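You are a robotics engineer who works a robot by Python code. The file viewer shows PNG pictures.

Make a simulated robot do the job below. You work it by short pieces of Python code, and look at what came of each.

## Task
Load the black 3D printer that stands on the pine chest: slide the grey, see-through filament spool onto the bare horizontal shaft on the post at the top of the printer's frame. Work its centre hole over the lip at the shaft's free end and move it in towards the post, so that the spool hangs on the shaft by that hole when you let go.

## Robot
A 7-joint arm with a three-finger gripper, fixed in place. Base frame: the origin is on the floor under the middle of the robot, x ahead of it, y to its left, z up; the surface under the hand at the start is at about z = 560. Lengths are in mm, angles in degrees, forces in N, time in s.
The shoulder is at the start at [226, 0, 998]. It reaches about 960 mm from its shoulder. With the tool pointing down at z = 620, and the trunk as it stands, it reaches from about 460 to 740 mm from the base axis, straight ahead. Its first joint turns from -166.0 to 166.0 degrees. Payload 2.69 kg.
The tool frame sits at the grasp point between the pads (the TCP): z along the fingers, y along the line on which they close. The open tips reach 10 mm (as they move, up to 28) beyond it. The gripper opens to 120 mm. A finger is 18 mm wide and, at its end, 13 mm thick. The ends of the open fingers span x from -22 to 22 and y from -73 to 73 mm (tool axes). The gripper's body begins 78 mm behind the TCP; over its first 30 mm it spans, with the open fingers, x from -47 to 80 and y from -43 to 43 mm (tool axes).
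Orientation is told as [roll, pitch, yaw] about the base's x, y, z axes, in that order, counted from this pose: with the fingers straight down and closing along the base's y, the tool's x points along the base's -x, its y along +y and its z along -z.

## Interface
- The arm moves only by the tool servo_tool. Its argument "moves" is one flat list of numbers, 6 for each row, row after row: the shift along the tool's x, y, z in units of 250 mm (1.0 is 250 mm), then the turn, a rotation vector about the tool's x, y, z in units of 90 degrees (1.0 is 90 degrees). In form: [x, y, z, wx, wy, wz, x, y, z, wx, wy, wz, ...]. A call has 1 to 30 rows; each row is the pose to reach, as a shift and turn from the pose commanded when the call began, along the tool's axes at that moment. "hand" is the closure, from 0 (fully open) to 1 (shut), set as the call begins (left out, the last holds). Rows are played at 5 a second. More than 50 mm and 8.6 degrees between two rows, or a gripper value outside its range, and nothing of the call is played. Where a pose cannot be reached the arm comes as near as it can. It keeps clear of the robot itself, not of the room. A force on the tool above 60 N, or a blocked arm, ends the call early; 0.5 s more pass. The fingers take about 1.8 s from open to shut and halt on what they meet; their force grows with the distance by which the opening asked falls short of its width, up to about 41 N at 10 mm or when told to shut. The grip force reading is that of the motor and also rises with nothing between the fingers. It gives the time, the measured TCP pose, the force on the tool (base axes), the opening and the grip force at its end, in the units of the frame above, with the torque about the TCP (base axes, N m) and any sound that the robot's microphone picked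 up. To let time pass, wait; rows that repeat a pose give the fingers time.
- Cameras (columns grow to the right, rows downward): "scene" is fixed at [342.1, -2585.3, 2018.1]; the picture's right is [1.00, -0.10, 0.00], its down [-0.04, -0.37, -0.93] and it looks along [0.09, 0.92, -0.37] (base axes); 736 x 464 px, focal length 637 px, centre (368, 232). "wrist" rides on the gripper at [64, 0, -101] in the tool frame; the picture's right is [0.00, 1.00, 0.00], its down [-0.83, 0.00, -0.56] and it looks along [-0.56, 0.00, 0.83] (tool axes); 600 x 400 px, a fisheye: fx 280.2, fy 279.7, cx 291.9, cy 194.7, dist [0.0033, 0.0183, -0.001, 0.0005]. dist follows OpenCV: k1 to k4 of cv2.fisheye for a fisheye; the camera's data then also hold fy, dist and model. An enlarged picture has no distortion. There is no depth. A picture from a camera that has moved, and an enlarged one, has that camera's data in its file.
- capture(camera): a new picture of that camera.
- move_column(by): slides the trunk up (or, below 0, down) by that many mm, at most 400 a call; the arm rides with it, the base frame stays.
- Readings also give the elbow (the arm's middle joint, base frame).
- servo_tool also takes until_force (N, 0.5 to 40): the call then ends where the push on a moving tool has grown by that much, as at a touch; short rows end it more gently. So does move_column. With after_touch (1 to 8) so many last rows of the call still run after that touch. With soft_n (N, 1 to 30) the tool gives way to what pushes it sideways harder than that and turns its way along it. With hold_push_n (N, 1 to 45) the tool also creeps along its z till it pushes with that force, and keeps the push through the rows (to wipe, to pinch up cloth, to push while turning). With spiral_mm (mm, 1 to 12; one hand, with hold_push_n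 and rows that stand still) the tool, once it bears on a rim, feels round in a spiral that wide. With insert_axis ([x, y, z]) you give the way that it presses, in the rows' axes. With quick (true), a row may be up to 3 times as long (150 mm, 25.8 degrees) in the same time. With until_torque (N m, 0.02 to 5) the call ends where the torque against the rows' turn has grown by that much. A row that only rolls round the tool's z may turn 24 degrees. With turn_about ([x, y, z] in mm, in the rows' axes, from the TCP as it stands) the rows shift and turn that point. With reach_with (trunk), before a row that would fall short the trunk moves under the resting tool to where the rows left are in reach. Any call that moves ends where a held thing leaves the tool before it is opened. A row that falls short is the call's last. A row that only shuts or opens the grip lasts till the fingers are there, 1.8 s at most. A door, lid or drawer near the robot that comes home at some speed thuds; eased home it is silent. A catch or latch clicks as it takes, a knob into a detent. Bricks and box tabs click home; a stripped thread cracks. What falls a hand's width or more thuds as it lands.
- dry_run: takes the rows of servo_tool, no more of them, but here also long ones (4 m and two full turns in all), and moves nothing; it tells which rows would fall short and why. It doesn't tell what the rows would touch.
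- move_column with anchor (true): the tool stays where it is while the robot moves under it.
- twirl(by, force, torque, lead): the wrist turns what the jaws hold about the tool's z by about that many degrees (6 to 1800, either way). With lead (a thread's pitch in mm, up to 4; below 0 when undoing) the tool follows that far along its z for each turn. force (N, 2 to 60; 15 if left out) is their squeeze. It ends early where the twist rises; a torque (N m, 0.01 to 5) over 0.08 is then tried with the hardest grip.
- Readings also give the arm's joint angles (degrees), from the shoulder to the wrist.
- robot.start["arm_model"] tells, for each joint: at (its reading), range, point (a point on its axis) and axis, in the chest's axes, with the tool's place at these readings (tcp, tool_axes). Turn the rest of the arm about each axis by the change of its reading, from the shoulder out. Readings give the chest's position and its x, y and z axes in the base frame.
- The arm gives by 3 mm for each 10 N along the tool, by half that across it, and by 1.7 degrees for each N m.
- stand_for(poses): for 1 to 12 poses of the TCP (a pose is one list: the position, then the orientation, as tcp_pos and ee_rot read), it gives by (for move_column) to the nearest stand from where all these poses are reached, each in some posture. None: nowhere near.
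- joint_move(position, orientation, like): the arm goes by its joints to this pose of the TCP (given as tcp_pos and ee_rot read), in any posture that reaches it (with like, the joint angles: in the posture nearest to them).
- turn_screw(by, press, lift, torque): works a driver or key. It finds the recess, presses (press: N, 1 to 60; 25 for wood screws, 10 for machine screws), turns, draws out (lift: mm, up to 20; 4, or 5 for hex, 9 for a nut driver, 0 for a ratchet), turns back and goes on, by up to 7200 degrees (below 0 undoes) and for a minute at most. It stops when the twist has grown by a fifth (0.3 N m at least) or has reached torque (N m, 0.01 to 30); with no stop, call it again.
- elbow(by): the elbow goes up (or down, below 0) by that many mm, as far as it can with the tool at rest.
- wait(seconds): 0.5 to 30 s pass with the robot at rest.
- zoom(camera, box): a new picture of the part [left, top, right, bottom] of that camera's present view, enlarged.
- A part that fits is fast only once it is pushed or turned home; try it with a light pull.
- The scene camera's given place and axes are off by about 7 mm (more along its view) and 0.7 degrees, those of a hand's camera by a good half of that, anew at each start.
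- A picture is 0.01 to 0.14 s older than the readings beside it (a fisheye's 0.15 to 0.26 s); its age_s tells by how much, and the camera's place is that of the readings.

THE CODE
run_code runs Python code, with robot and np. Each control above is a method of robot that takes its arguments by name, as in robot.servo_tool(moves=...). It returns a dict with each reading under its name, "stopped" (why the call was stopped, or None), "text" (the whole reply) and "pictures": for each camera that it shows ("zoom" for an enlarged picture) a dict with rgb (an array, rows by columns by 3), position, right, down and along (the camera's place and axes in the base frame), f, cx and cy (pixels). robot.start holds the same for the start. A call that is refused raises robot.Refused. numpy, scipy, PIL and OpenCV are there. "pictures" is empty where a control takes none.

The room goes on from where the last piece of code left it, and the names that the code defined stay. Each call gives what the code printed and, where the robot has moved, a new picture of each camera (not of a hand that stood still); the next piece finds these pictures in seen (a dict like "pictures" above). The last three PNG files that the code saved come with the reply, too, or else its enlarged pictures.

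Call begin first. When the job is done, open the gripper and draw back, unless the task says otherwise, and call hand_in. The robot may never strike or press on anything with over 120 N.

Request:
begin()

```text
The code runs in /workdir/runs/start0.
time_s: 0.0
tcp_pos: [627.7, -20.5, 1102.6]
ee_rot: [0.0, 0.0, -0.1]
ft_force: [0.4, 0.1, -0.3]
ft_torque: [0.01, 0.0, 0.01]
gripper_width: 120.0
grasp_force: 0.1
joint angles: [61.7, 118.6, -60.0, 97.9, -54.9, 111.6, -129.1]
elbow: [398.4, -254.8, 1185.4]
trunk travel left (down, up): [-575.0, 38.0]
chest position: [126.0, -0.3, 997.4]
chest axes: [[1.0, 0.0, 0.0], [0.0, 1.0, 0.0], [0.0, 0.0, 1.0]]
at 0 s; pictures: scene, wrist
```

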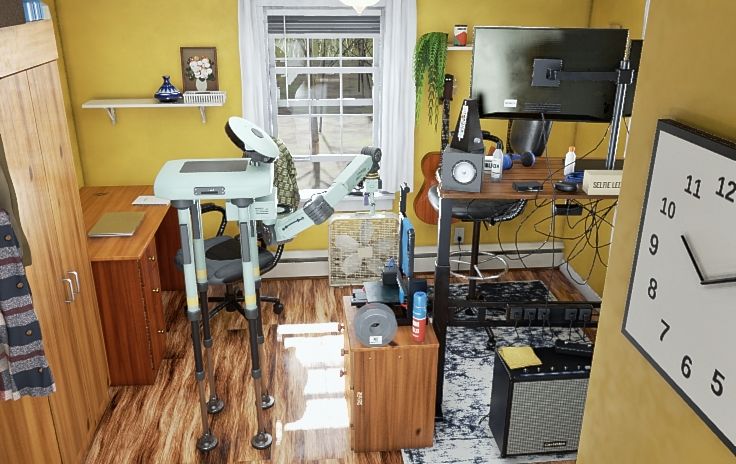

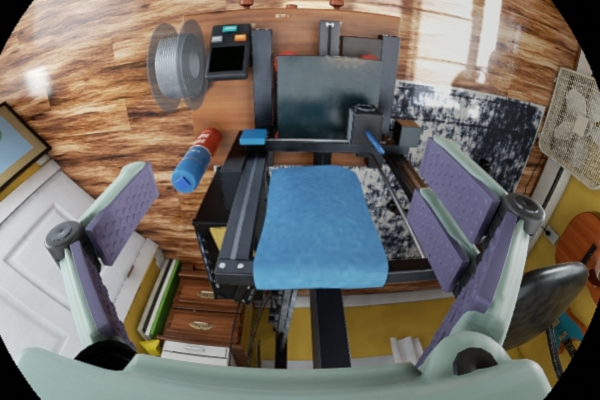

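```python
print(robot.start.keys())
print(robot.start['text'])
print(robot.start['arm_model'])
for k,p in robot.start['pictures'].items():
    print(k,{a:b for a,b in p.items() if a!='rgb'})
r=robot.zoom(camera='scene',box=[320,140,460,360])
r=robot.zoom(camera='scene',box=[340,270,450,360])
r=robot.zoom(camera='scene',box=[350,160,440,260])
```

```text
dict_keys(['stopped', 'text', 'time_s', 'tcp_pos', 'ee_rot', 'ft_force', 'ft_torque', 'gripper_width', 'grasp_force', 'joint angles', 'elbow', 'trunk travel left (down, up)', 'chest position', 'chest axes', 'pictures', 'arm_model'])
time_s: 0.0
tcp_pos: [627.7, -20.5, 1102.6]
ee_rot: [0.0, 0.0, -0.1]
ft_force: [0.4, 0.1, -0.3]
ft_torque: [0.01, 0.0, 0.01]
gripper_width: 120.0
grasp_force: 0.1
joint angles: [61.7, 118.6, -60.0, 97.9, -54.9, 111.6, -129.1]
elbow: [398.4, -254.8, 1185.4]
trunk travel left (down, up): [-575.0, 38.0]
chest position: [126.0, -0.3, 997.4]
chest axes: [[1.0, 0.0, 0.0], [0.0, 1.0, 0.0], [0.0, 0.0, 1.0]]
{'at': [61.69, 118.64, -59.97, 97.87, -54.87, 111.64, -129.05], 'range': [[-164.0, 164.0], [-66.0, 124.0], [-147.0, 147.0], [2.0, 147.0], [-164.0, 164.0], [-115.0, 115.0], [-172.0, 172.0]], 'point': [[100.0, 0.0, 100.0], [100.0, 0.0, 0.0], [145.0, -83.4, 51.8], [272.7, -256.2, 188.0], [357.9, -197.1, 249.5], [501.1, -20.4, 339.9], [501.2, -20.3, 269.9]], 'axis': [[0.0, 0.0, -1.0], [-0.8804, -0.4743, 0.0], [0.4163, -0.7727, 0.4793], [-0.6374, 0.1279, 0.7599], [0.5853, 0.7218, 0.3694], [-0.7767, 0.6299, -0.0002], [0.0006, 0.0004, -1.0]], 'slides': [False, False, False, False, False, False, False], 'tcp': [501.3, -20.3, 104.5], 'tool_axes': [[-1.0, -0.0002, -0.0006], [-0.0002, 1.0, 0.0004], [0.0006, 0.0004, -1.0]]}
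scene {'position': array([  342.1, -2585.3,  2018.1]), 'right': array([ 0.9952, -0.0974,  0.    ]), 'down': array([-0.0363, -0.3711, -0.9279]), 'along': array([ 0.0904,  0.9235, -0.3729]), 'f': 637.4, 'cx': 368.0, 'cy': 232.0, 'age_s': 0.094}
wrist {'position': array([ 561.6,  -21.2, 1204.1]), 'right': array([-0.0043,  1.    ,  0.0017]), 'down': array([0.8317, 0.0027, 0.5551]), 'along': array([ 0.5551,  0.0039, -0.8317]), 'f': 280.2, 'cx': 291.9, 'cy': 194.7, 'fy': 279.7, 'dist': array([ 0.0033,  0.0183, -0.001 ,  0.0005]), 'model': 'fisheye', 'age_s': 0.24}
at 0 s; pictures: 002_zoom.png, 003_zoom.png, 004_zoom.png
```

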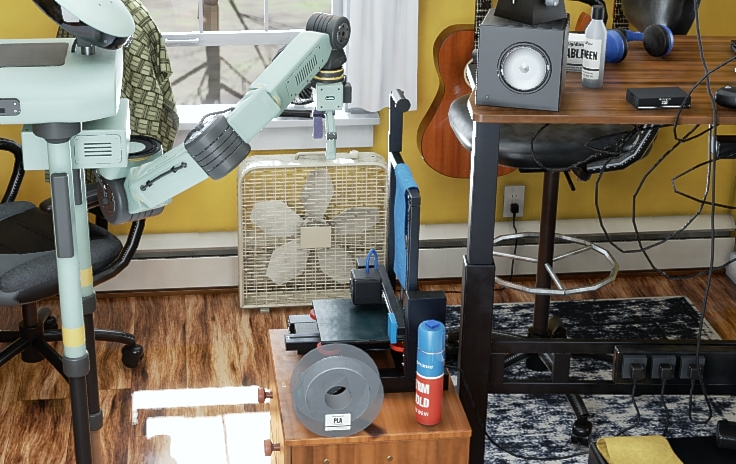

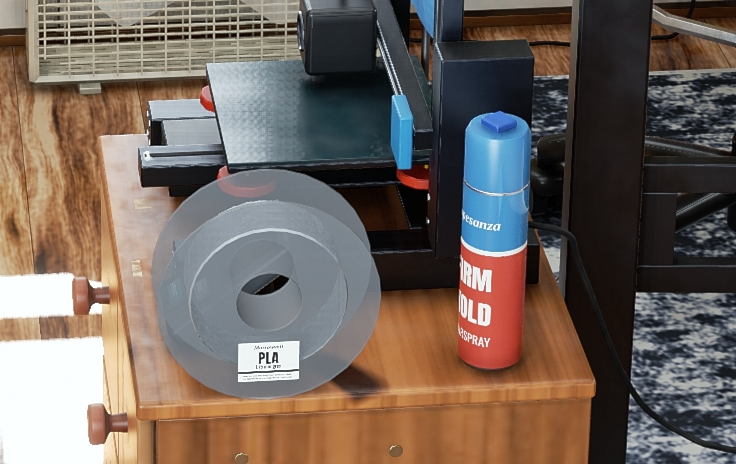

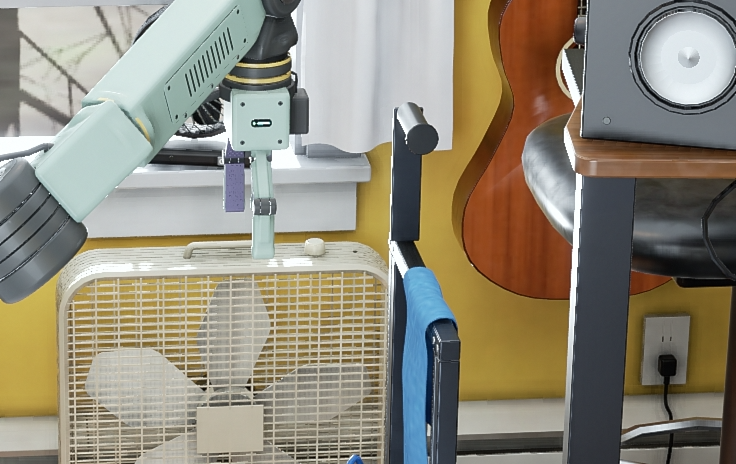

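```python
import cv2
from scipy.spatial.transform import Rotation as Rot
from PIL import Image
R0=np.diag([-1.,1.,-1.])
def rpy2R(rpy): return Rot.from_euler('xyz',rpy,degrees=True).as_matrix()@R0
def R2rpy(R): return Rot.from_matrix(R@R0.T).as_euler('xyz',degrees=True)
def ray(p,u,v):
    if p.get('model')=='fisheye':
        K=np.array([[p['f'],0,p['cx']],[0,p['fy'],p['cy']],[0,0,1.]])
        xd=(u-p['cx'])/p['f']; yd=(v-p['cy'])/p['fy']
        td=np.hypot(xd,yd); k=p['dist']; t=td
        for _ in range(20):
            t=td/(1+k[0]*t**2+k[1]*t**4+k[2]*t**6+k[3]*t**8)
        s=np.sin(t)/max(td,1e-9)
        d=xd*s*p['right']+yd*s*p['down']+np.cos(t)*p['along']
    else:
        d=(u-p['cx'])/p['f']*p['right']+(v-p['cy'])/p['f']*p['down']+p['along']
    return np.array(p['position'],float),d/np.linalg.norm(d)
def proj(p,X):
    X=np.atleast_2d(X)-p['position']
    x=X@p['right'];y=X@p['down'];z=X@p['along']
    if p.get('model')=='fisheye':
        r=np.hypot(x,y);t=np.arctan2(r,z);k=p['dist']
        td=t*(1+k[0]*t**2+k[1]*t**4+k[2]*t**6+k[3]*t**8)
        return np.c_[p['cx']+p['f']*td*x/np.maximum(r,1e-9),p['cy']+p['fy']*td*y/np.maximum(r,1e-9)]
    return np.c_[p['cx']+p['f']*x/z,p['cy']+p['f']*y/z]
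def tri(rays):
    A=np.zeros((3,3));b=np.zeros(3)
    for o,d in rays:
        M=np.eye(3)-np.outer(d,d);A+=M;b+=M@o
    X=np.linalg.solve(A,b)
    return X,[np.linalg.norm(np.cross(X-o,d)) for o,d in rays]
def hit(r,ax,val):
    o,d=r;return o+d*(val-o[ax])/d[ax]
np.set_printoptions(precision=1,suppress=True)
W0=robot.start['pictures']['wrist'];S0=robot.start['pictures']['scene']
z1=robot.zoom(camera='wrist',box=[130,0,310,130])['pictures']['zoom']
z2=robot.zoom(camera='wrist',box=[200,180,560,400])['pictures']['zoom']
z3=robot.zoom(camera='scene',box=[375,175,435,225])['pictures']['zoom']
for z in (z1,z2,z3): print({a:b for a,b in z.items() if a!='rgb'},z['rgb'].shape)
```

```text
{'position': array([ 561.6,  -21.2, 1204.1]), 'right': array([-0.,  1.,  0.]), 'down': array([0.8, 0. , 0.6]), 'along': array([ 0.6,  0. , -0.8]), 'f': 689.9, 'cx': 546.6, 'cy': 710.5, 'age_s': 0.24} (600, 600, 3)
{'position': array([ 561.6,  -21.2, 1204.1]), 'right': array([-0.,  1.,  0.]), 'down': array([0.8, 0. , 0.6]), 'along': array([ 0.6,  0. , -0.8]), 'f': 234.2, 'cx': 97.5, 'cy': 97.5, 'age_s': 0.24} (600, 600, 3)
{'position': array([  342.1, -2585.3,  2018.1]), 'right': array([ 1. , -0.1,  0. ]), 'down': array([-0. , -0.4, -0.9]), 'along': array([ 0.1,  0.9, -0.4]), 'f': 5915.2, 'cx': 24.6, 'cy': 529.0, 'age_s': 0.094} (464, 736, 3)
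at 0 s; pictures: 005_zoom.png, 006_zoom.png, 007_zoom.png
```

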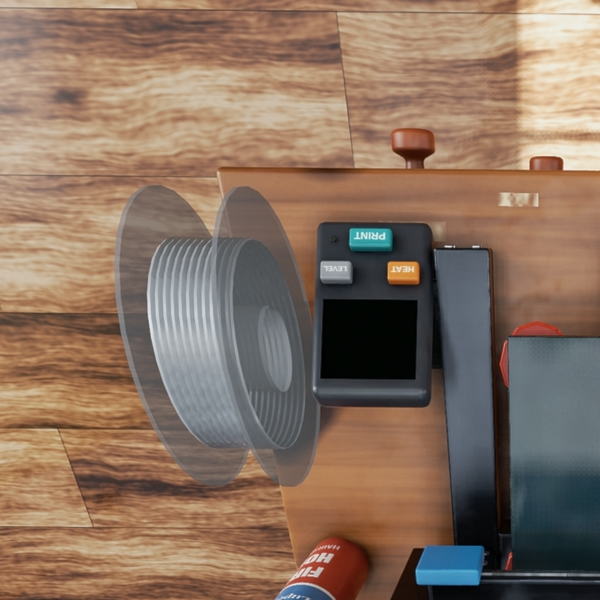

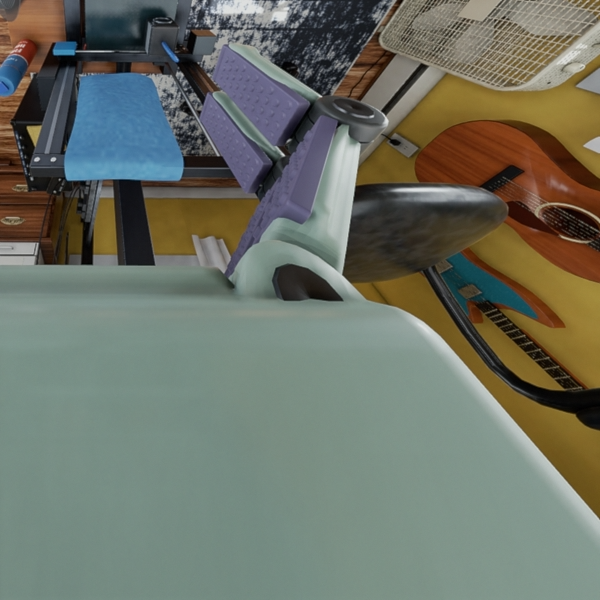

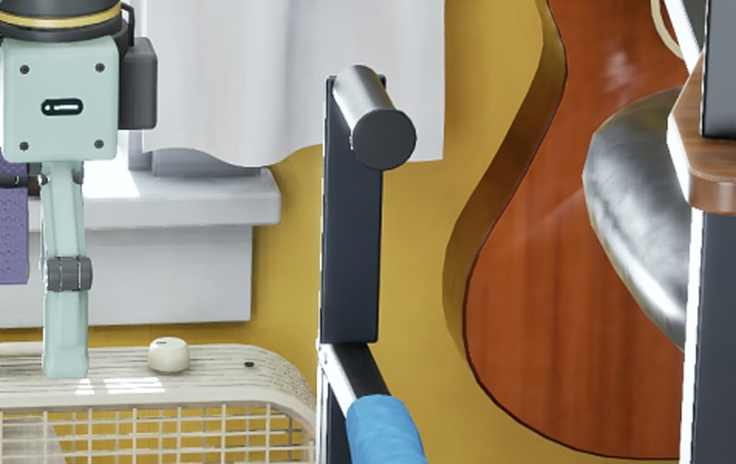

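```python
np.set_printoptions(precision=3,suppress=True)
print(z1['right'],z1['down'],z1['along'])
print('bar near end',tri([ray(W0,235,267),ray(S0,411.8,232.2)]))
print('can top',tri([ray(W0,183,181),ray(S0,395+(498-368)/5.156,315+(122-232)/5.156)]))
print('chest corner',tri([ray(z1,217,168),ray(S0,395+(136-368)/5.156,315+(408-232)/5.156)]))
for x in (760,770,780,790,800):
    print(x,'shaft tip',hit(ray(z3,385,139),0,x),'root',hit(ray(z3,357,88),0,x),'post base',hit(ray(z3,350,343),0,x))
print('spool',hit(ray(S0,375.6,328.6),2,660))
```

```text
[-0.004  1.     0.002] [0.832 0.003 0.555] [ 0.555  0.004 -0.832]
bar near end (array([ 780.048,  -81.284, 1003.88 ]), [np.float64(6.576504130889812), np.float64(6.576504130890027)])
can top (array([ 803.563, -219.951,  779.228]), [np.float64(10.037663505765613), np.float64(10.03766350576579)])
chest corner (array([ 502.02 , -266.368,  548.528]), [np.float64(9.565493518757332), np.float64(9.565493518757256)])
760 shaft tip [ 760.     -19.446 1169.05 ] root [ 760.      66.537 1166.428] post base [ 760.      70.881 1036.191]
770 shaft tip [ 770.      41.953 1148.733] root [ 770.     129.993 1146.049] post base [ 770.     134.442 1012.695]
780 shaft tip [ 780.     103.352 1128.416] root [ 780.     193.45  1125.669] post base [780.    198.002 989.198]
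790 shaft tip [ 790.     164.751 1108.099] root [ 790.     256.906 1105.289] post base [790.    261.562 965.702]
800 shaft tip [ 800.     226.149 1087.782] root [ 800.     320.362 1084.909] post base [800.    325.122 942.206]
spool [ 598.01  -294.771  660.   ]
at 0 s; pictures: none, as the robot has not moved
```

```python
state={'r':robot.start}
def cur():
    r=state['r'];return np.array(r['tcp_pos'],float),rpy2R(r['ee_rot'])
def mkrows(way,step=30,astep=6,p0=None,Rc=None):
    if p0 is None: p0,Rc=cur()
    rows=[];pp,Rp=p0,Rc
    for p,R in way:
        p=np.array(p,float)
        dv=Rot.from_matrix(Rp.T@R).as_rotvec()
        n=int(max(1,np.ceil(np.linalg.norm(p-pp)/step),np.ceil(np.degrees(np.linalg.norm(dv))/astep)))
        for i in range(1,n+1):
            pi=pp+(p-pp)*i/n;Ri=Rp@Rot.from_rotvec(dv*i/n).as_matrix()
            rows.append(np.r_[Rc.T@(pi-p0)/250,np.degrees(Rot.from_matrix(Rc.T@Ri).as_rotvec())/90])
        pp,Rp=p,R
    return rows
def flat(rows): return [float(x) for x in np.ravel(rows)]
def show(r):
    print('t',r['time_s'],'stop',r['stopped'],'pos',r['tcp_pos'],'rot',r['ee_rot'],'F',r['ft_force'],'T',r['ft_torque'],'w',r['gripper_width'],r['grasp_force'],'\n  q',r['joint angles'],'elbow',r['elbow'],'trunk',r['trunk travel left (down, up)'])
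def dry(p,rpy,step=45,astep=8):
    rows=mkrows([(p,rpy2R(rpy))],step,astep)
    print(robot.dry_run(moves=flat(rows))['text'])
def go(p,rpy,step=30,astep=6,hold=0,**kw):
    rows=mkrows([(p,rpy2R(rpy))],step,astep)
    rows+= [rows[-1]]*hold
    r=robot.servo_tool(moves=flat(rows),**kw);state['r']=r;show(r);return r
dry([610,60,1190],[0,-40,0])
print(robot.stand_for(poses=[[775,0,1200,0,0,0],[775,100,1200,0,0,0]])['text'])
print(robot.stand_for(poses=[[775,0,1200,0,-20,0],[775,100,1200,0,-20,0]])['text'])
print(robot.stand_for(poses=[[590,-260,700,0,0,0],[590,-260,850,0,0,0]])['text'])
```

```text
every row is in reach
by: None
by: 0.0
by: 0.0
at 0 s; pictures: scene, wrist
```

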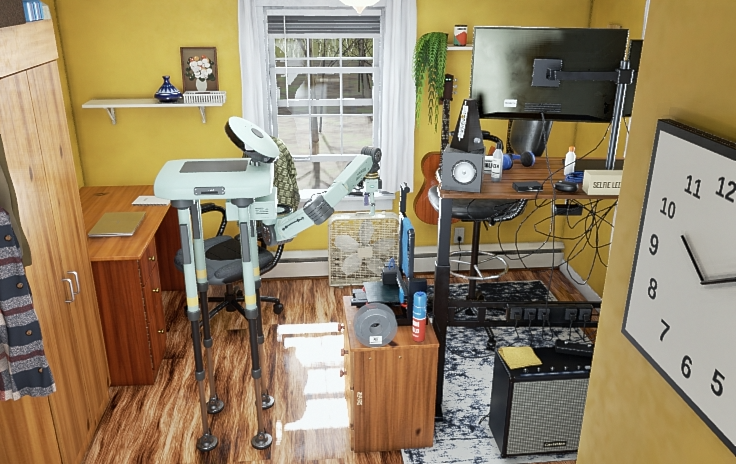

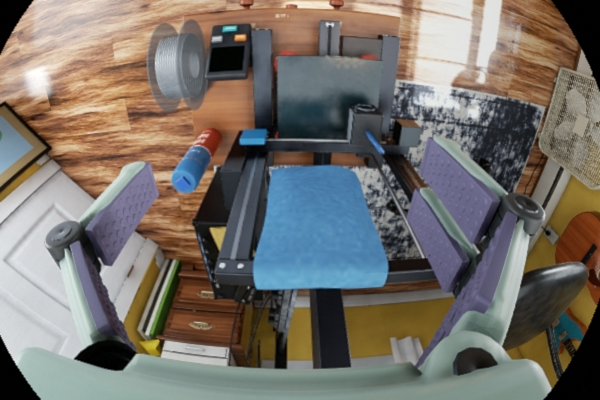

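```python
r=go([610,60,1190],[0,-40,0],hold=2)
V={}
V['a']=robot.capture(camera='wrist')['pictures']['wrist']
print(proj(V['a'],[[775,50,1140],[775,150,1140]]))
```

```text
t 2.0 stop None pos [609.4, 60.9, 1191.6] rot [0.1, -39.9, 0.0] F [-0.1, 0.7, -0.4] T [0.0, -0.01, 0.0] w 120.0 0.1 
  q [63.9, 121.6, -38.8, 115.6, -74.8, 99.5, -112.6] elbow [372.2, -253.5, 1211.5] trunk [-575.0, 38.0]
[[280.64  189.14 ]
 [373.339 189.493]]
at 2 s; pictures: scene, wrist
```

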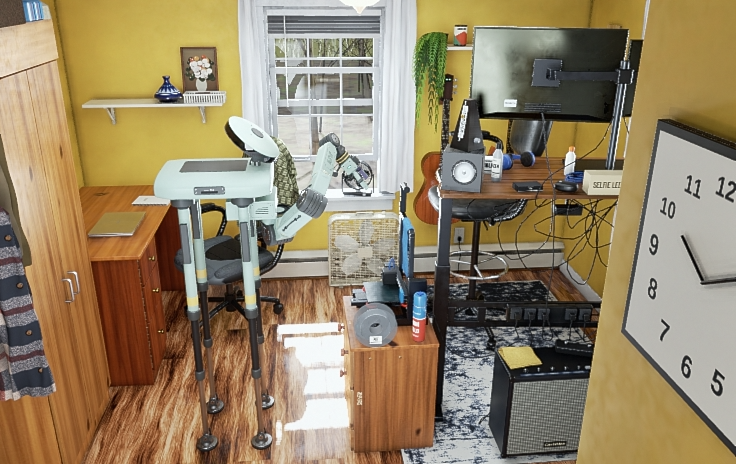

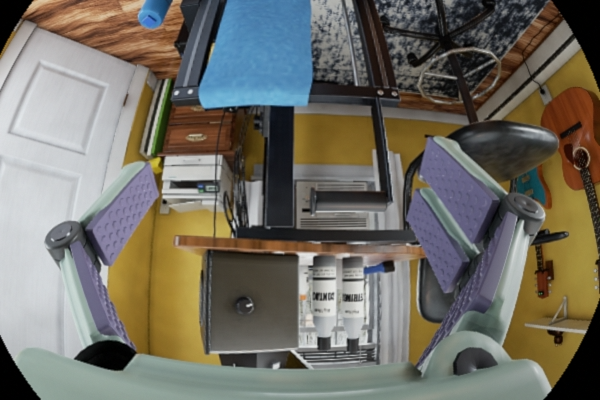

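```python
def zm(box,cam='wrist'): return robot.zoom(camera=cam,box=[int(b) for b in box])['pictures']['zoom']
def zat(X,half=50,pic=None):
    p=pic or robot.capture(camera='wrist')['pictures']['wrist']
    u,v=proj(p,X)[0]
    return zm([max(0,u-half),max(0,v-half),min(600,u+half),min(400,v+half)])
def save(p,n): Image.fromarray(p['rgb']).save(n+'.png')
Z={}
Z['a']=zm([295,145,405,255]);save(Z['a'],'za')
Z['a2']=zm([160,0,420,260]);save(Z['a2'],'za2')
dry([690,110,1300],[0,-20,0])
dry([690,80,1280],[0,-25,0])
```

```text
would fall short: row 3, 4 (row 3: joint 2, 6 at its end (1 is at the shoulder); short by 32.0 mm and 4.0 degrees; no clear posture reaches the last pose from here; it does with the tool turned by [10.0, -11.0, 4.0] degrees about the base axes; with reach_with the robot looks for a place from which the rows are in reach)
would fall short: row 3 (row 3: joint 2, 6 at its end (1 is at the shoulder); short by 32.0 mm and 4.0 degrees; no clear posture reaches the last pose from here; it does with the tool turned by [-14.0, 0.0, -6.0] degrees about the base axes; with reach_with the robot looks for a place from which the rows are in reach)
at 2 s; pictures: scene, wrist, za.png, za2.png
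```

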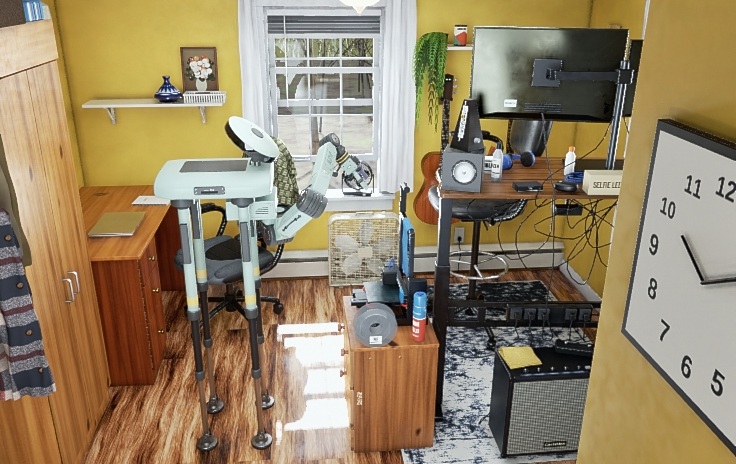

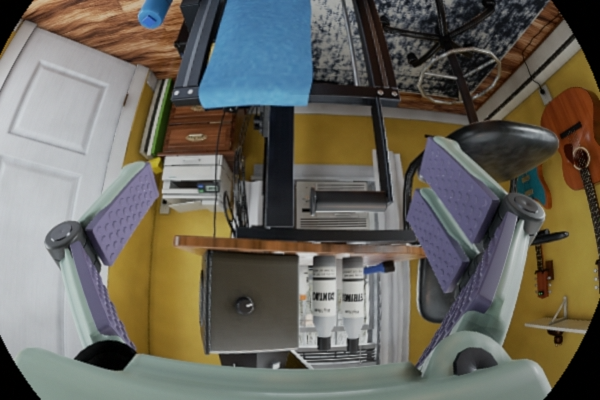

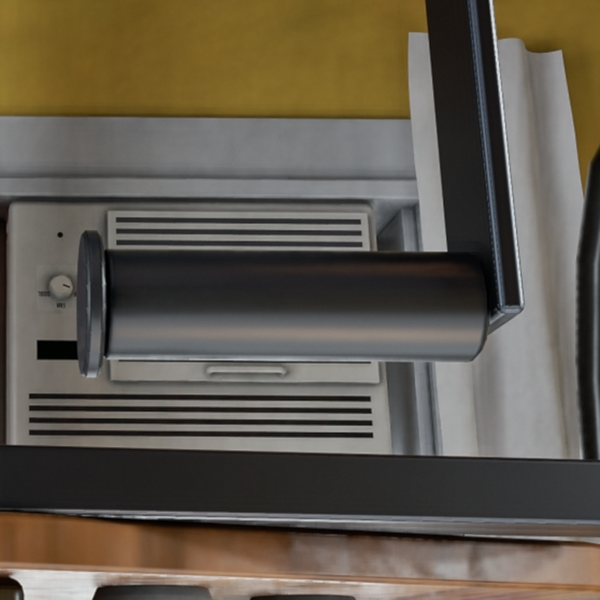

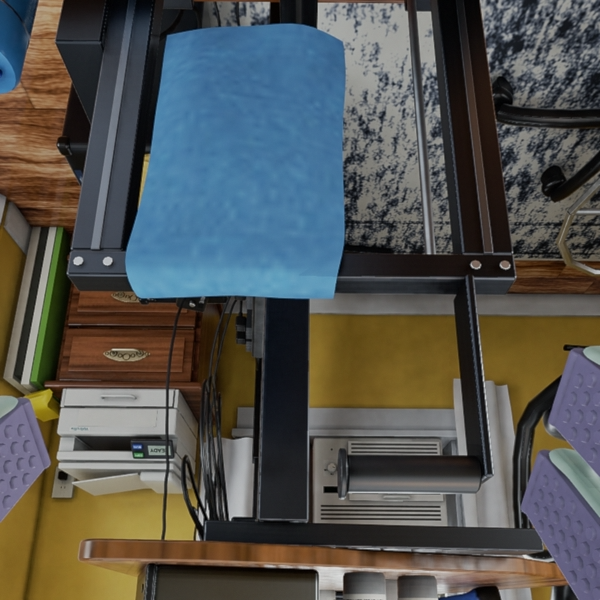

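```python
dry([700,90,1235],[0,-28,0])
dry([700,60,1235],[0,-28,0])
dry([660,100,1100],[0,-65,0])
```

```text
every row is in reach
every row is in reach
every row is in reach
at 2 s; pictures: scene, wrist
```

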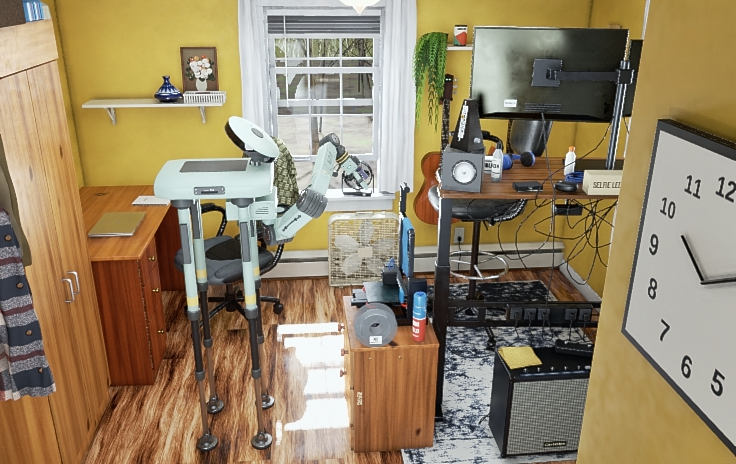

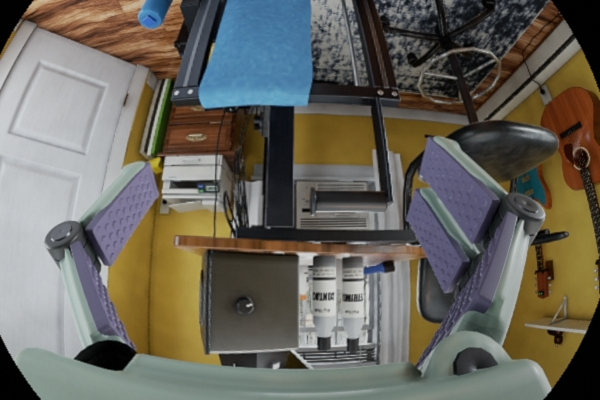

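```python
r=go([700,100,1235],[0,-28,0],hold=2);robot.wait(seconds=0.5)
V['b']=robot.capture(camera='wrist')['pictures']['wrist']
Z['b']=zat([775,125,1135],70,V['b']);save(Z['b'],'zb')
Z['b2']=zat([775,60,1050],160,V['b'])
r=go([650,100,1100],[0,-65,0],hold=2);robot.wait(seconds=0.5)
V['c']=robot.capture(camera='wrist')['pictures']['wrist']
Z['c']=zat([775,125,1135],70,V['c']);save(Z['c'],'zc')
```

```text
t 3.4 stop None pos [700.6, 97.1, 1235.8] rot [-0.3, -27.9, 0.4] F [0.2, 0.8, 0.4] T [0.02, 0.01, -0.04] w 120.0 0.1 
  q [38.3, 124.3, -51.5, 83.1, -80.6, 112.4, -124.7] elbow [465.0, -155.6, 1218.5] trunk [-575.0, 38.0]
t 5.7 stop None pos [649.9, 103.8, 1097.3] rot [0.5, -65.4, -0.8] F [0.5, 0.5, -0.1] T [-0.01, 0.02, 0.01] w 120.0 0.1 
  q [55.2, 110.9, -53.7, 141.2, -114.7, 95.7, -91.4] elbow [437.3, -253.3, 1146.7] trunk [-575.0, 38.0]
at 6 s; pictures: scene, wrist, zb.png, zc.png
```

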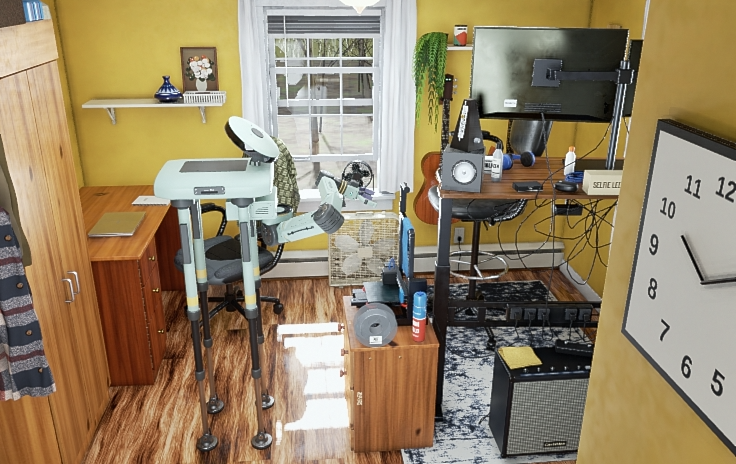

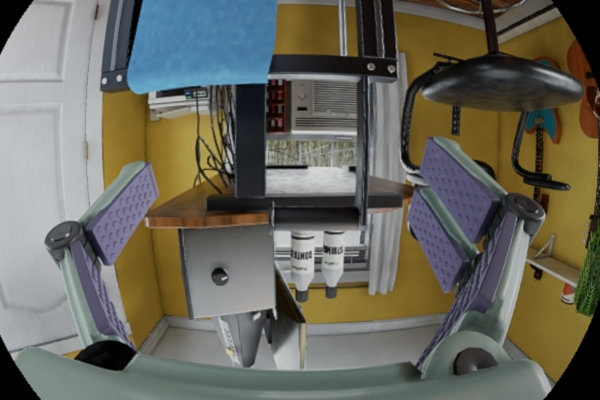

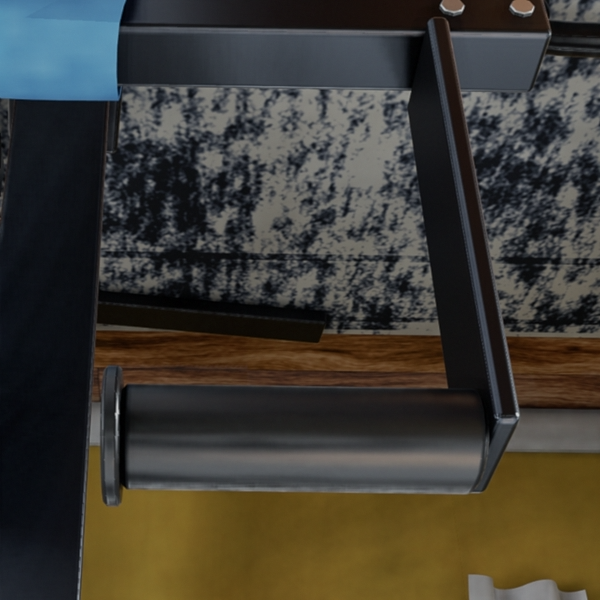

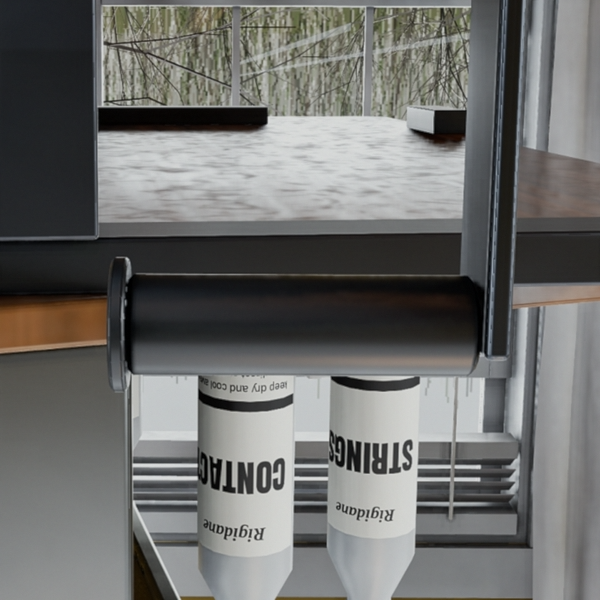

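```python
def midray(p,a,b):
    o,d1=ray(p,*a);_,d2=ray(p,*b);d=d1+d2
    return (o,d/np.linalg.norm(d)),np.arccos(d1@d2)/2
L=[midray(Z['a'],(91,231),(90,378)),midray(Z['b'],(114,365),(112,506)),midray(Z['c'],(120,257),(118,392))]
lip,e=tri([l[0] for l in L]);print('lip',lip,e,[np.linalg.norm(lip-l[0][0])*np.sin(l[1]) for l in L])
L=[midray(Z['a'],(470,252),(470,361)),midray(Z['b'],(474,389),(472,493)),midray(Z['c'],(468,276),(467,375))]
root,e=tri([l[0] for l in L]);print('root',root,e,[np.linalg.norm(root-l[0][0])*np.sin(l[1]) for l in L])
ax=(root-lip)/np.linalg.norm(root-lip);print(ax,np.degrees(np.arctan2(-ax[0],ax[1])))
print('post corner',tri([ray(Z['a'],514,308),ray(Z['b'],509,418),ray(Z['c'],496,357)]))
for k in 'abc': print(Z[k]['position'],Z[k]['along'])
Z['c2']=zm([80,0,420,240]);save(Z['c2'],'zc2');save(Z['b2'],'zb2')
```

```text
lip [ 797.939   85.212 1147.393] [np.float64(0.282776448016608), np.float64(0.4895921078517837), np.float64(0.7169889140258195)] [np.float64(16.25292884605949), np.float64(16.396648379194428), np.float64(16.298964769456322)]
root [ 798.147  169.781 1147.717] [np.float64(0.2511193315838346), np.float64(0.7467391798536627), np.float64(0.6297937464811519)] [np.float64(12.078113243947604), np.float64(12.126231068810322), np.float64(11.977744920256303)]
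[0.002 1.    0.004] -0.14060341944451282
post corner (array([ 783.821,  173.548, 1151.776]), [np.float64(0.3162077678930236), np.float64(0.7248356871107537), np.float64(0.9627770162166335)])
[ 493.9   60.7 1227.9] [ 0.96   0.004 -0.28 ]
[ 595.7   98.6 1296.5] [ 0.881  0.005 -0.474]
[ 531.4  105.2 1081.4] [ 0.988 -0.002  0.156]
at 6 s; pictures: zc2.png, zb2.png
```

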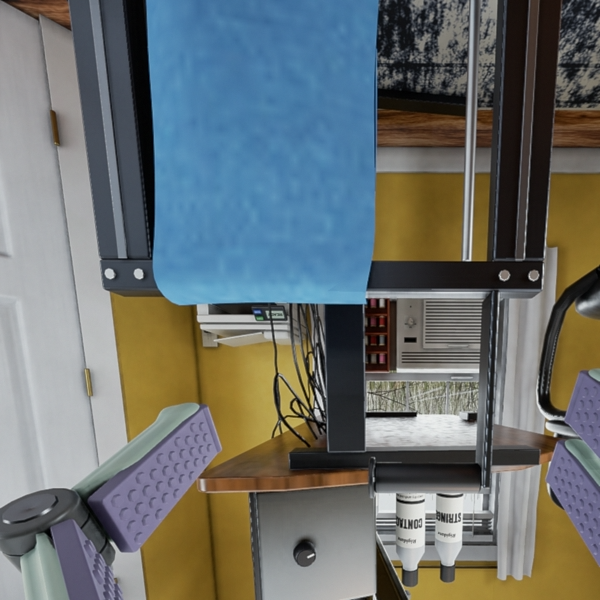

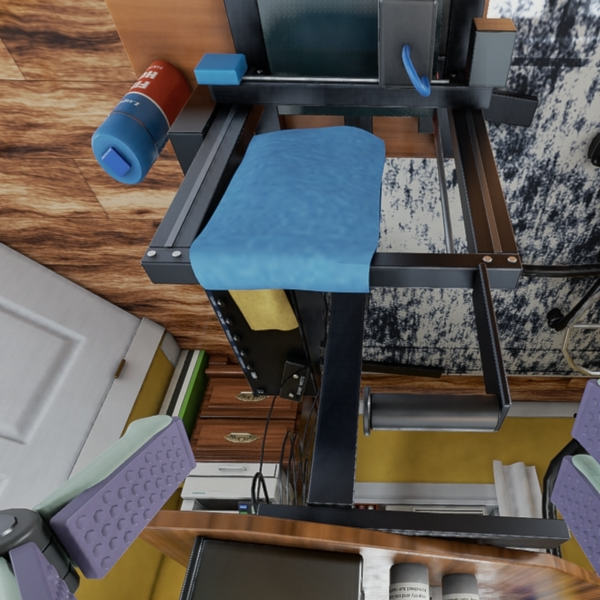

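```python
print('desk corner',tri([ray(Z['a2'],82,543),ray(Z['c2'],199,481)]))
print('desk bar',tri([ray(Z['a2'],207,522),ray(Z['b2'],258,505),ray(Z['c2'],291,450)]))
print('leg',tri([ray(Z['a2'],256,519),ray(Z['b2'],308,502),ray(Z['c2'],329,450)]))
print('screw1',tri([ray(Z['a2'],78,261),ray(Z['b2'],152,254),ray(Z['c2'],110,274)]))
print('screw4',tri([ray(Z['a2'],505,265),ray(Z['b2'],512,259),ray(Z['c2'],533,275)]))
print('post base',tri([ray(Z['a2'],473,277),ray(Z['b2'],483,265),ray(Z['c2'],494,291)]))
print('can top',tri([ray(W0,183,181),ray(Z['b2'],117,162)]))
rows=mkrows([([600,-50,1080],rpy2R([0,-30,0])),([600,-250,900],rpy2R([0,10,0]))],45,8)
print(len(rows),robot.dry_run(moves=flat(rows))['text'])
```

```text
desk corner (array([ 907.223, -120.683, 1178.371]), [np.float64(0.917094011193307), np.float64(0.9170940111932478)])
desk bar (array([ 955.666,  -30.27 , 1151.774]), [np.float64(1.4797269842762304), np.float64(2.4553599339682672), np.float64(1.3494128303757378)])
leg (array([ 951.178,   18.651, 1150.059]), [np.float64(1.4866163902085228), np.float64(0.6661949548070816), np.float64(1.0041885473643826)])
screw1 (array([786.814, -96.208, 998.236]), [np.float64(0.4643079369059184), np.float64(0.2998370242721141), np.float64(0.32549541523529396)])
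screw4 (array([787.087, 200.698, 999.294]), [np.float64(0.46637594857629333), np.float64(0.48140590716403564), np.float64(0.7941677063206908)])
post base (array([ 784.907,  174.881, 1010.755]), [np.float64(2.005819984998417), np.float64(0.40514996323598307), np.float64(2.390748845479943)])
can top (array([ 820.061, -225.167,  770.869]), [np.float64(0.1504488085114853), np.float64(0.150448808511526)])
11 every row is in reach
at 6 s; pictures: scene, wrist
```

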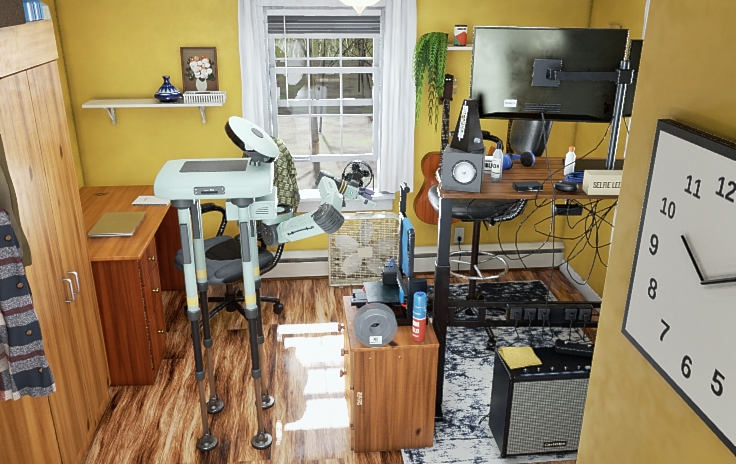

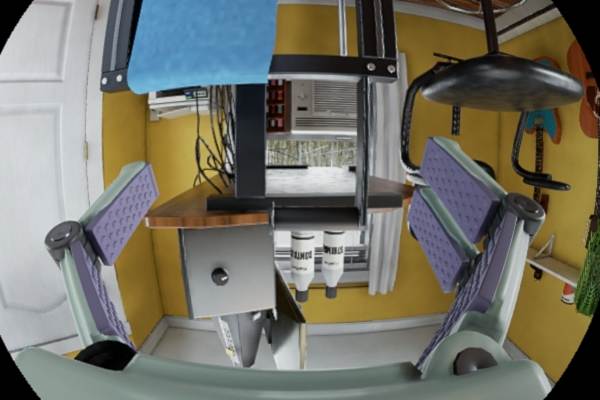

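```python
def overlay(p,curves,name,scale=1,col=(255,0,0)):
    im=np.ascontiguousarray(p['rgb'].copy())
    if scale!=1: im=cv2.resize(im,None,fx=scale,fy=scale,interpolation=cv2.INTER_CUBIC)
    for c in curves:
        uv=(proj(p,c)+0.5)*scale-0.5
        for a in uv:
            if np.all(np.abs(a)<5000): cv2.circle(im,(int(round(a[0])),int(round(a[1]))),1,col,-1)
    Image.fromarray(im).save(name+'.png')
def plane(p,a,b):
    o,d1=ray(p,*a);_,d2=ray(p,*b);n=np.cross(d1,d2);return o,n/np.linalg.norm(n)
P=[plane(Z['a2'],(100,541),(560,562)),plane(Z['c2'],(205,477),(370,477))]
for y in (-100,0,100,170):
    A=np.array([[n[0],n[2]] for o,n in P]);b=np.array([n@o-n[1]*y for o,n in P]);print(y,np.linalg.solve(A,b))
for u,v in [(100,541),(300,547),(560,562)]: print(hit(ray(Z['a2'],u,v),2,1170))
for u,v in [(160,511),(350,531),(560,560)]: print(hit(ray(Z['b2'],u,v),2,1170))
Image.fromarray(np.vstack([Z[k]['rgb'][400:600] for k in ('a2','b2','c2')])).resize((1200,1200),Image.BICUBIC).save('desk.png')
```

```text
-100 [ 914.885 1175.822]
0 [ 927.382 1178.847]
100 [ 939.879 1181.872]
170 [ 948.627 1183.989]
[ 958.028 -127.593 1170.   ]
[1004.079   57.764 1170.   ]
[1176.753  409.125 1170.   ]
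[ 927.105 -112.978 1170.   ]
[ 981.296   60.708 1170.   ]
[1096.255  333.155 1170.   ]
at 6 s; pictures: desk.png
```

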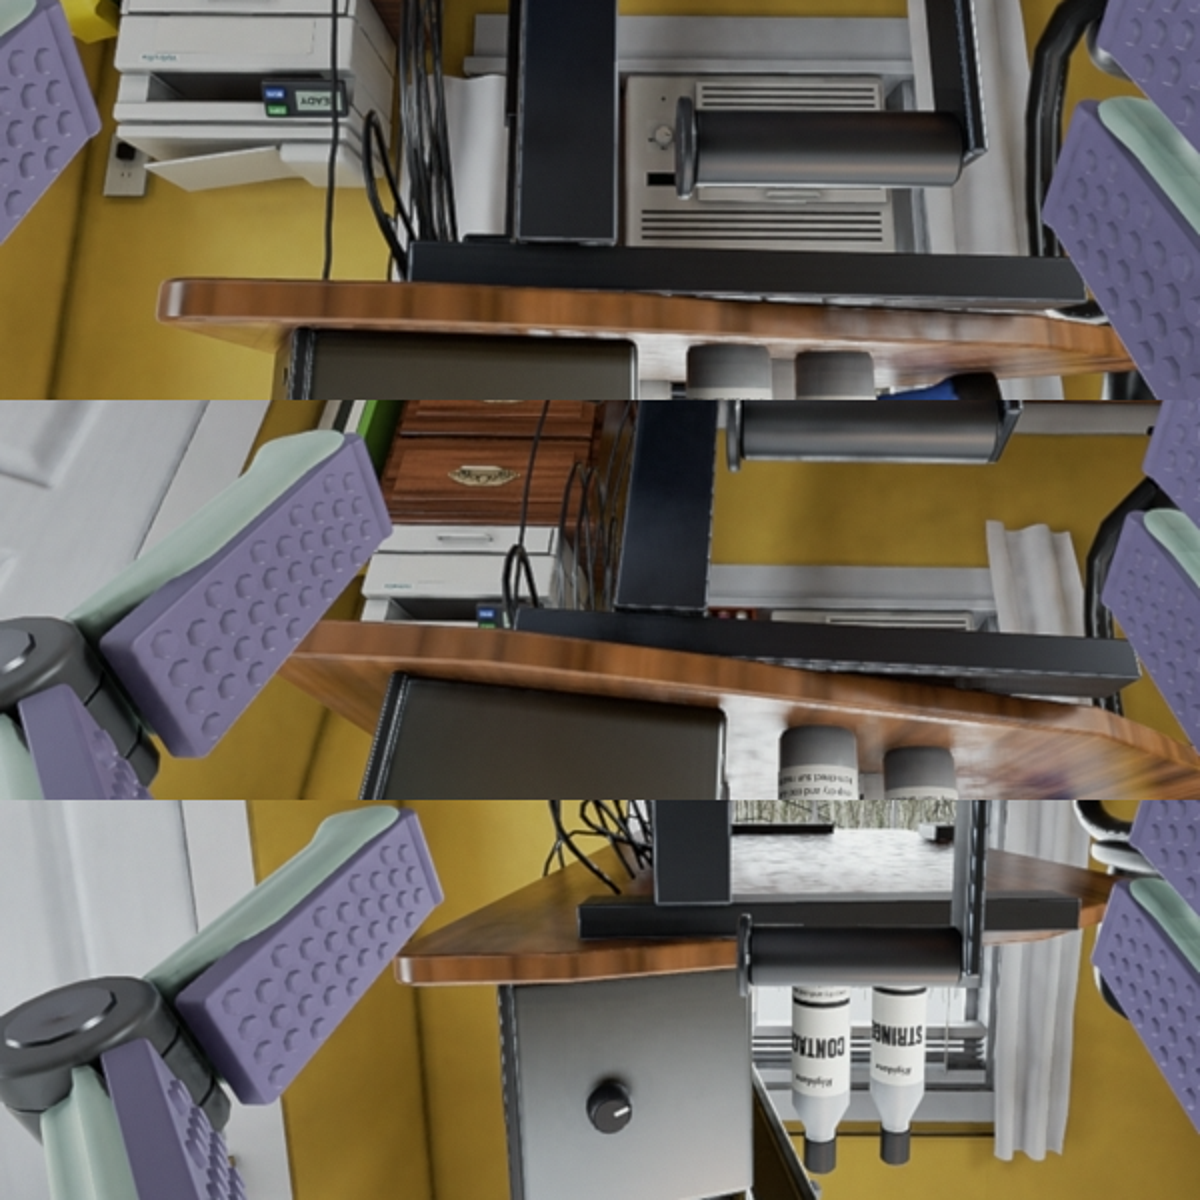

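```python
def path(way,step=30,astep=6,hold=2,**kw):
    rows=mkrows([(p,rpy2R(a)) for p,a in way],step,astep);rows+=[rows[-1]]*hold
    r=robot.servo_tool(moves=flat(rows),**kw);state['r']=r;show(r);return r
r=path([([600,-50,1080],[0,-30,0]),([600,-250,900],[0,10,0])]);robot.wait(seconds=0.5)
V['d']=robot.capture(camera='wrist')['pictures']['wrist']
Z['d']=zat([600,-250,660],110,V['d']);save(Z['d'],'zd')
```

```text
t 9.9 stop None pos [598.7, -249.4, 899.3] rot [0.0, 10.3, 0.3] F [0.7, 0.7, 0.0] T [-0.01, -0.01, -0.01] w 120.0 0.0 
  q [84.5, 103.6, -81.0, 103.3, -70.9, 105.0, -159.0] elbow [293.8, -343.5, 1087.2] trunk [-575.0, 38.0]
at 10 s; pictures: scene, wrist, zd.png
```

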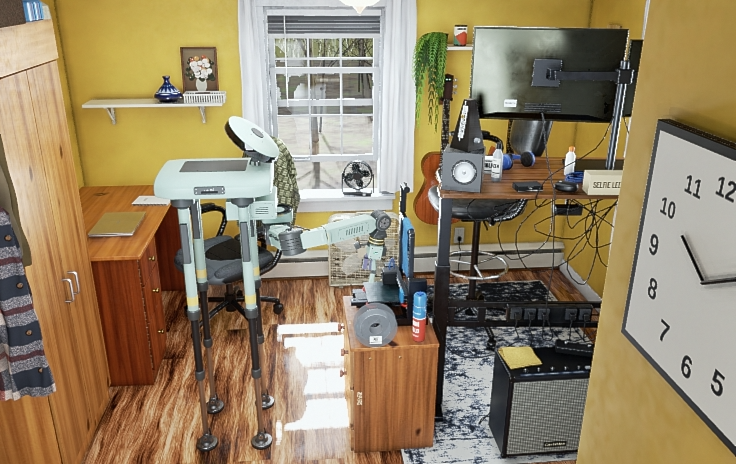

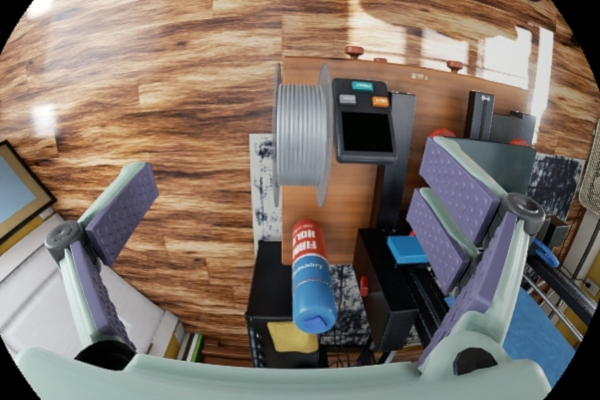

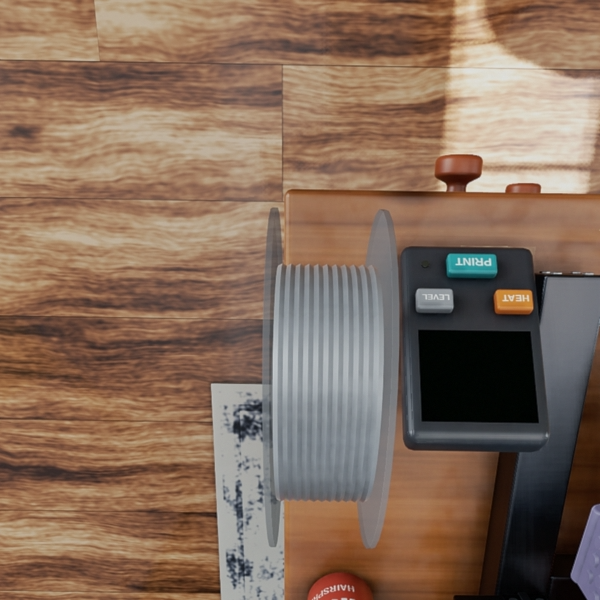

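```python
dry([590,-430,830],[35,10,0])
```

```text
would fall short: row 3, 4, 5 (row 3: joint 6, 7 at its end (1 is at the shoulder); short by 30.0 mm and 5.0 degrees; another posture of the arm reaches the last pose; with reach_with the robot looks for a place from which the rows are in reach)
at 10 s; pictures: scene, wrist
```

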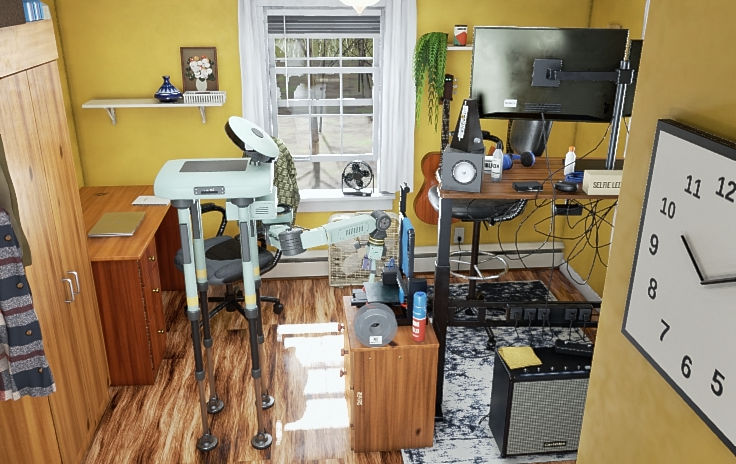

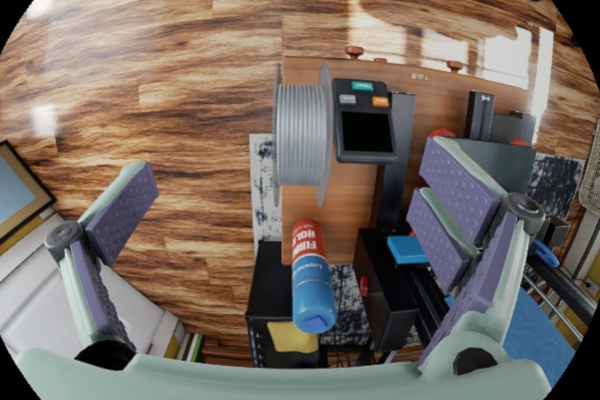

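```python
for p,a in [([560,-430,760],[15,0,0]),([540,-430,740],[15,-10,0]),([540,-420,740],[10,0,20]),([540,-420,740],[0,0,0])]:
    print(p,a);dry(p,a)
```

```text
[560, -430, 760] [15, 0, 0]
would fall short: row 4, 5, 6 (row 4: joint 7 at its end (1 is at the shoulder); short by 41.0 mm and 3.0 degrees; another posture of the arm reaches the last pose; with reach_with the robot looks for a place from which the rows are in reach)
[540, -430, 740] [15, -10, 0]
would fall short: row 3, 4, 5, 6 (row 3: joint 7 at its end (1 is at the shoulder); short by 9.0 mm and 1.0 degrees; another posture of the arm reaches the last pose; with reach_with the robot looks for a place from which the rows are in reach)
[540, -420, 740] [10, 0, 20]
would fall short: row 3, 4, 5, 6 (row 3: joint 6, 7 at its end (1 is at the shoulder); short by 40.0 mm and 4.0 degrees; another posture of the arm reaches the last pose; with reach_with the robot looks for a place from which the rows are in reach)
[540, -420, 740] [0, 0, 0]
would fall short: row 4, 5, 6 (row 4: joint 7 at its end (1 is at the shoulder); short by 18.0 mm and 1.0 degrees; another posture of the arm reaches the last pose; with reach_with the robot looks for a place from which the rows are in reach)
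at 10 s; pictures: scene, wrist
```

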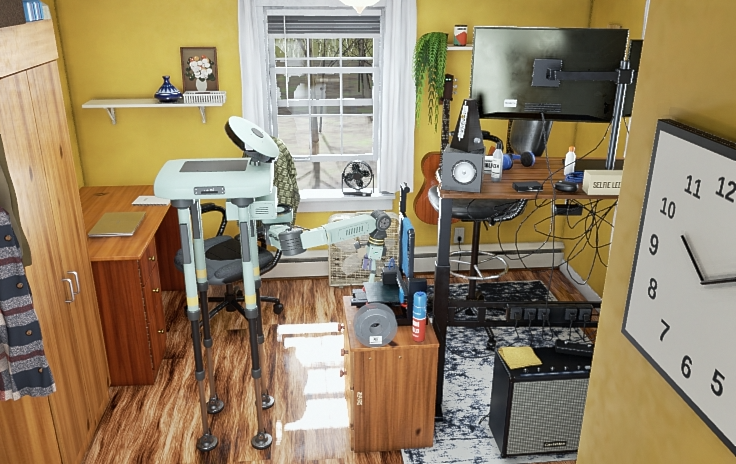

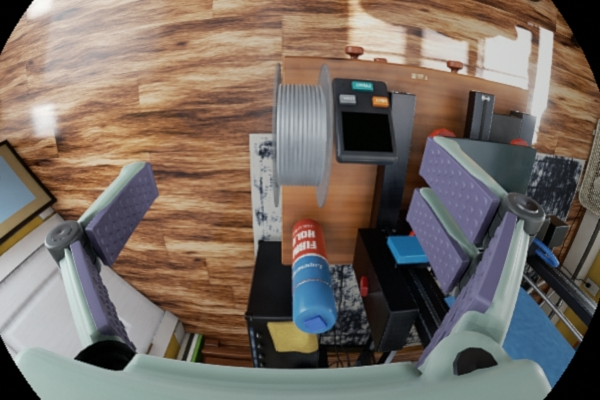

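```python
for p,a in [([570,-420,790],[0,5,-15]),([570,-430,790],[10,5,-25])]:
    print(p,a);dry(p,a)
```

```text
[570, -420, 790] [0, 5, -15]
every row is in reach
[570, -430, 790] [10, 5, -25]
every row is in reach
at 10 s; pictures: scene, wrist
```

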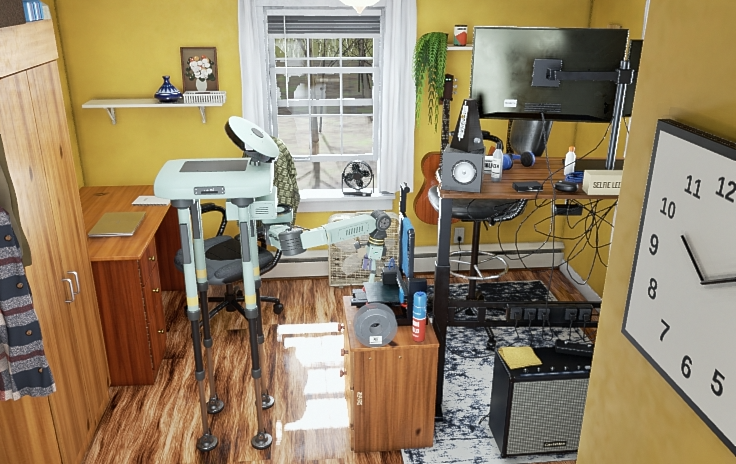

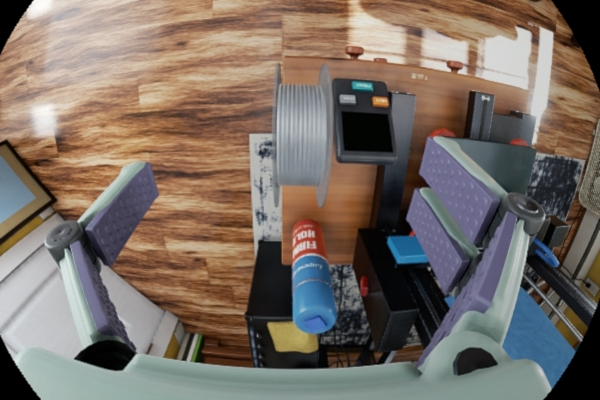

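```python
r=path([([570,-420,790],[0,5,-15])]);robot.wait(seconds=0.5)
V['e']=robot.capture(camera='wrist')['pictures']['wrist']
Z['e']=zat([620,-235,660],100,V['e']);save(Z['e'],'ze')
```

```text
t 12.4 stop None pos [569.0, -422.6, 791.0] rot [-0.1, 4.8, -15.1] F [-0.2, 0.0, -0.5] T [-0.02, 0.04, 0.01] w 120.0 0.0 
  q [94.5, 93.9, -90.1, 89.4, -85.3, 94.6, -169.9] elbow [232.1, -362.7, 1025.4] trunk [-575.0, 38.0]
at 13 s; pictures: scene, wrist, ze.png
```

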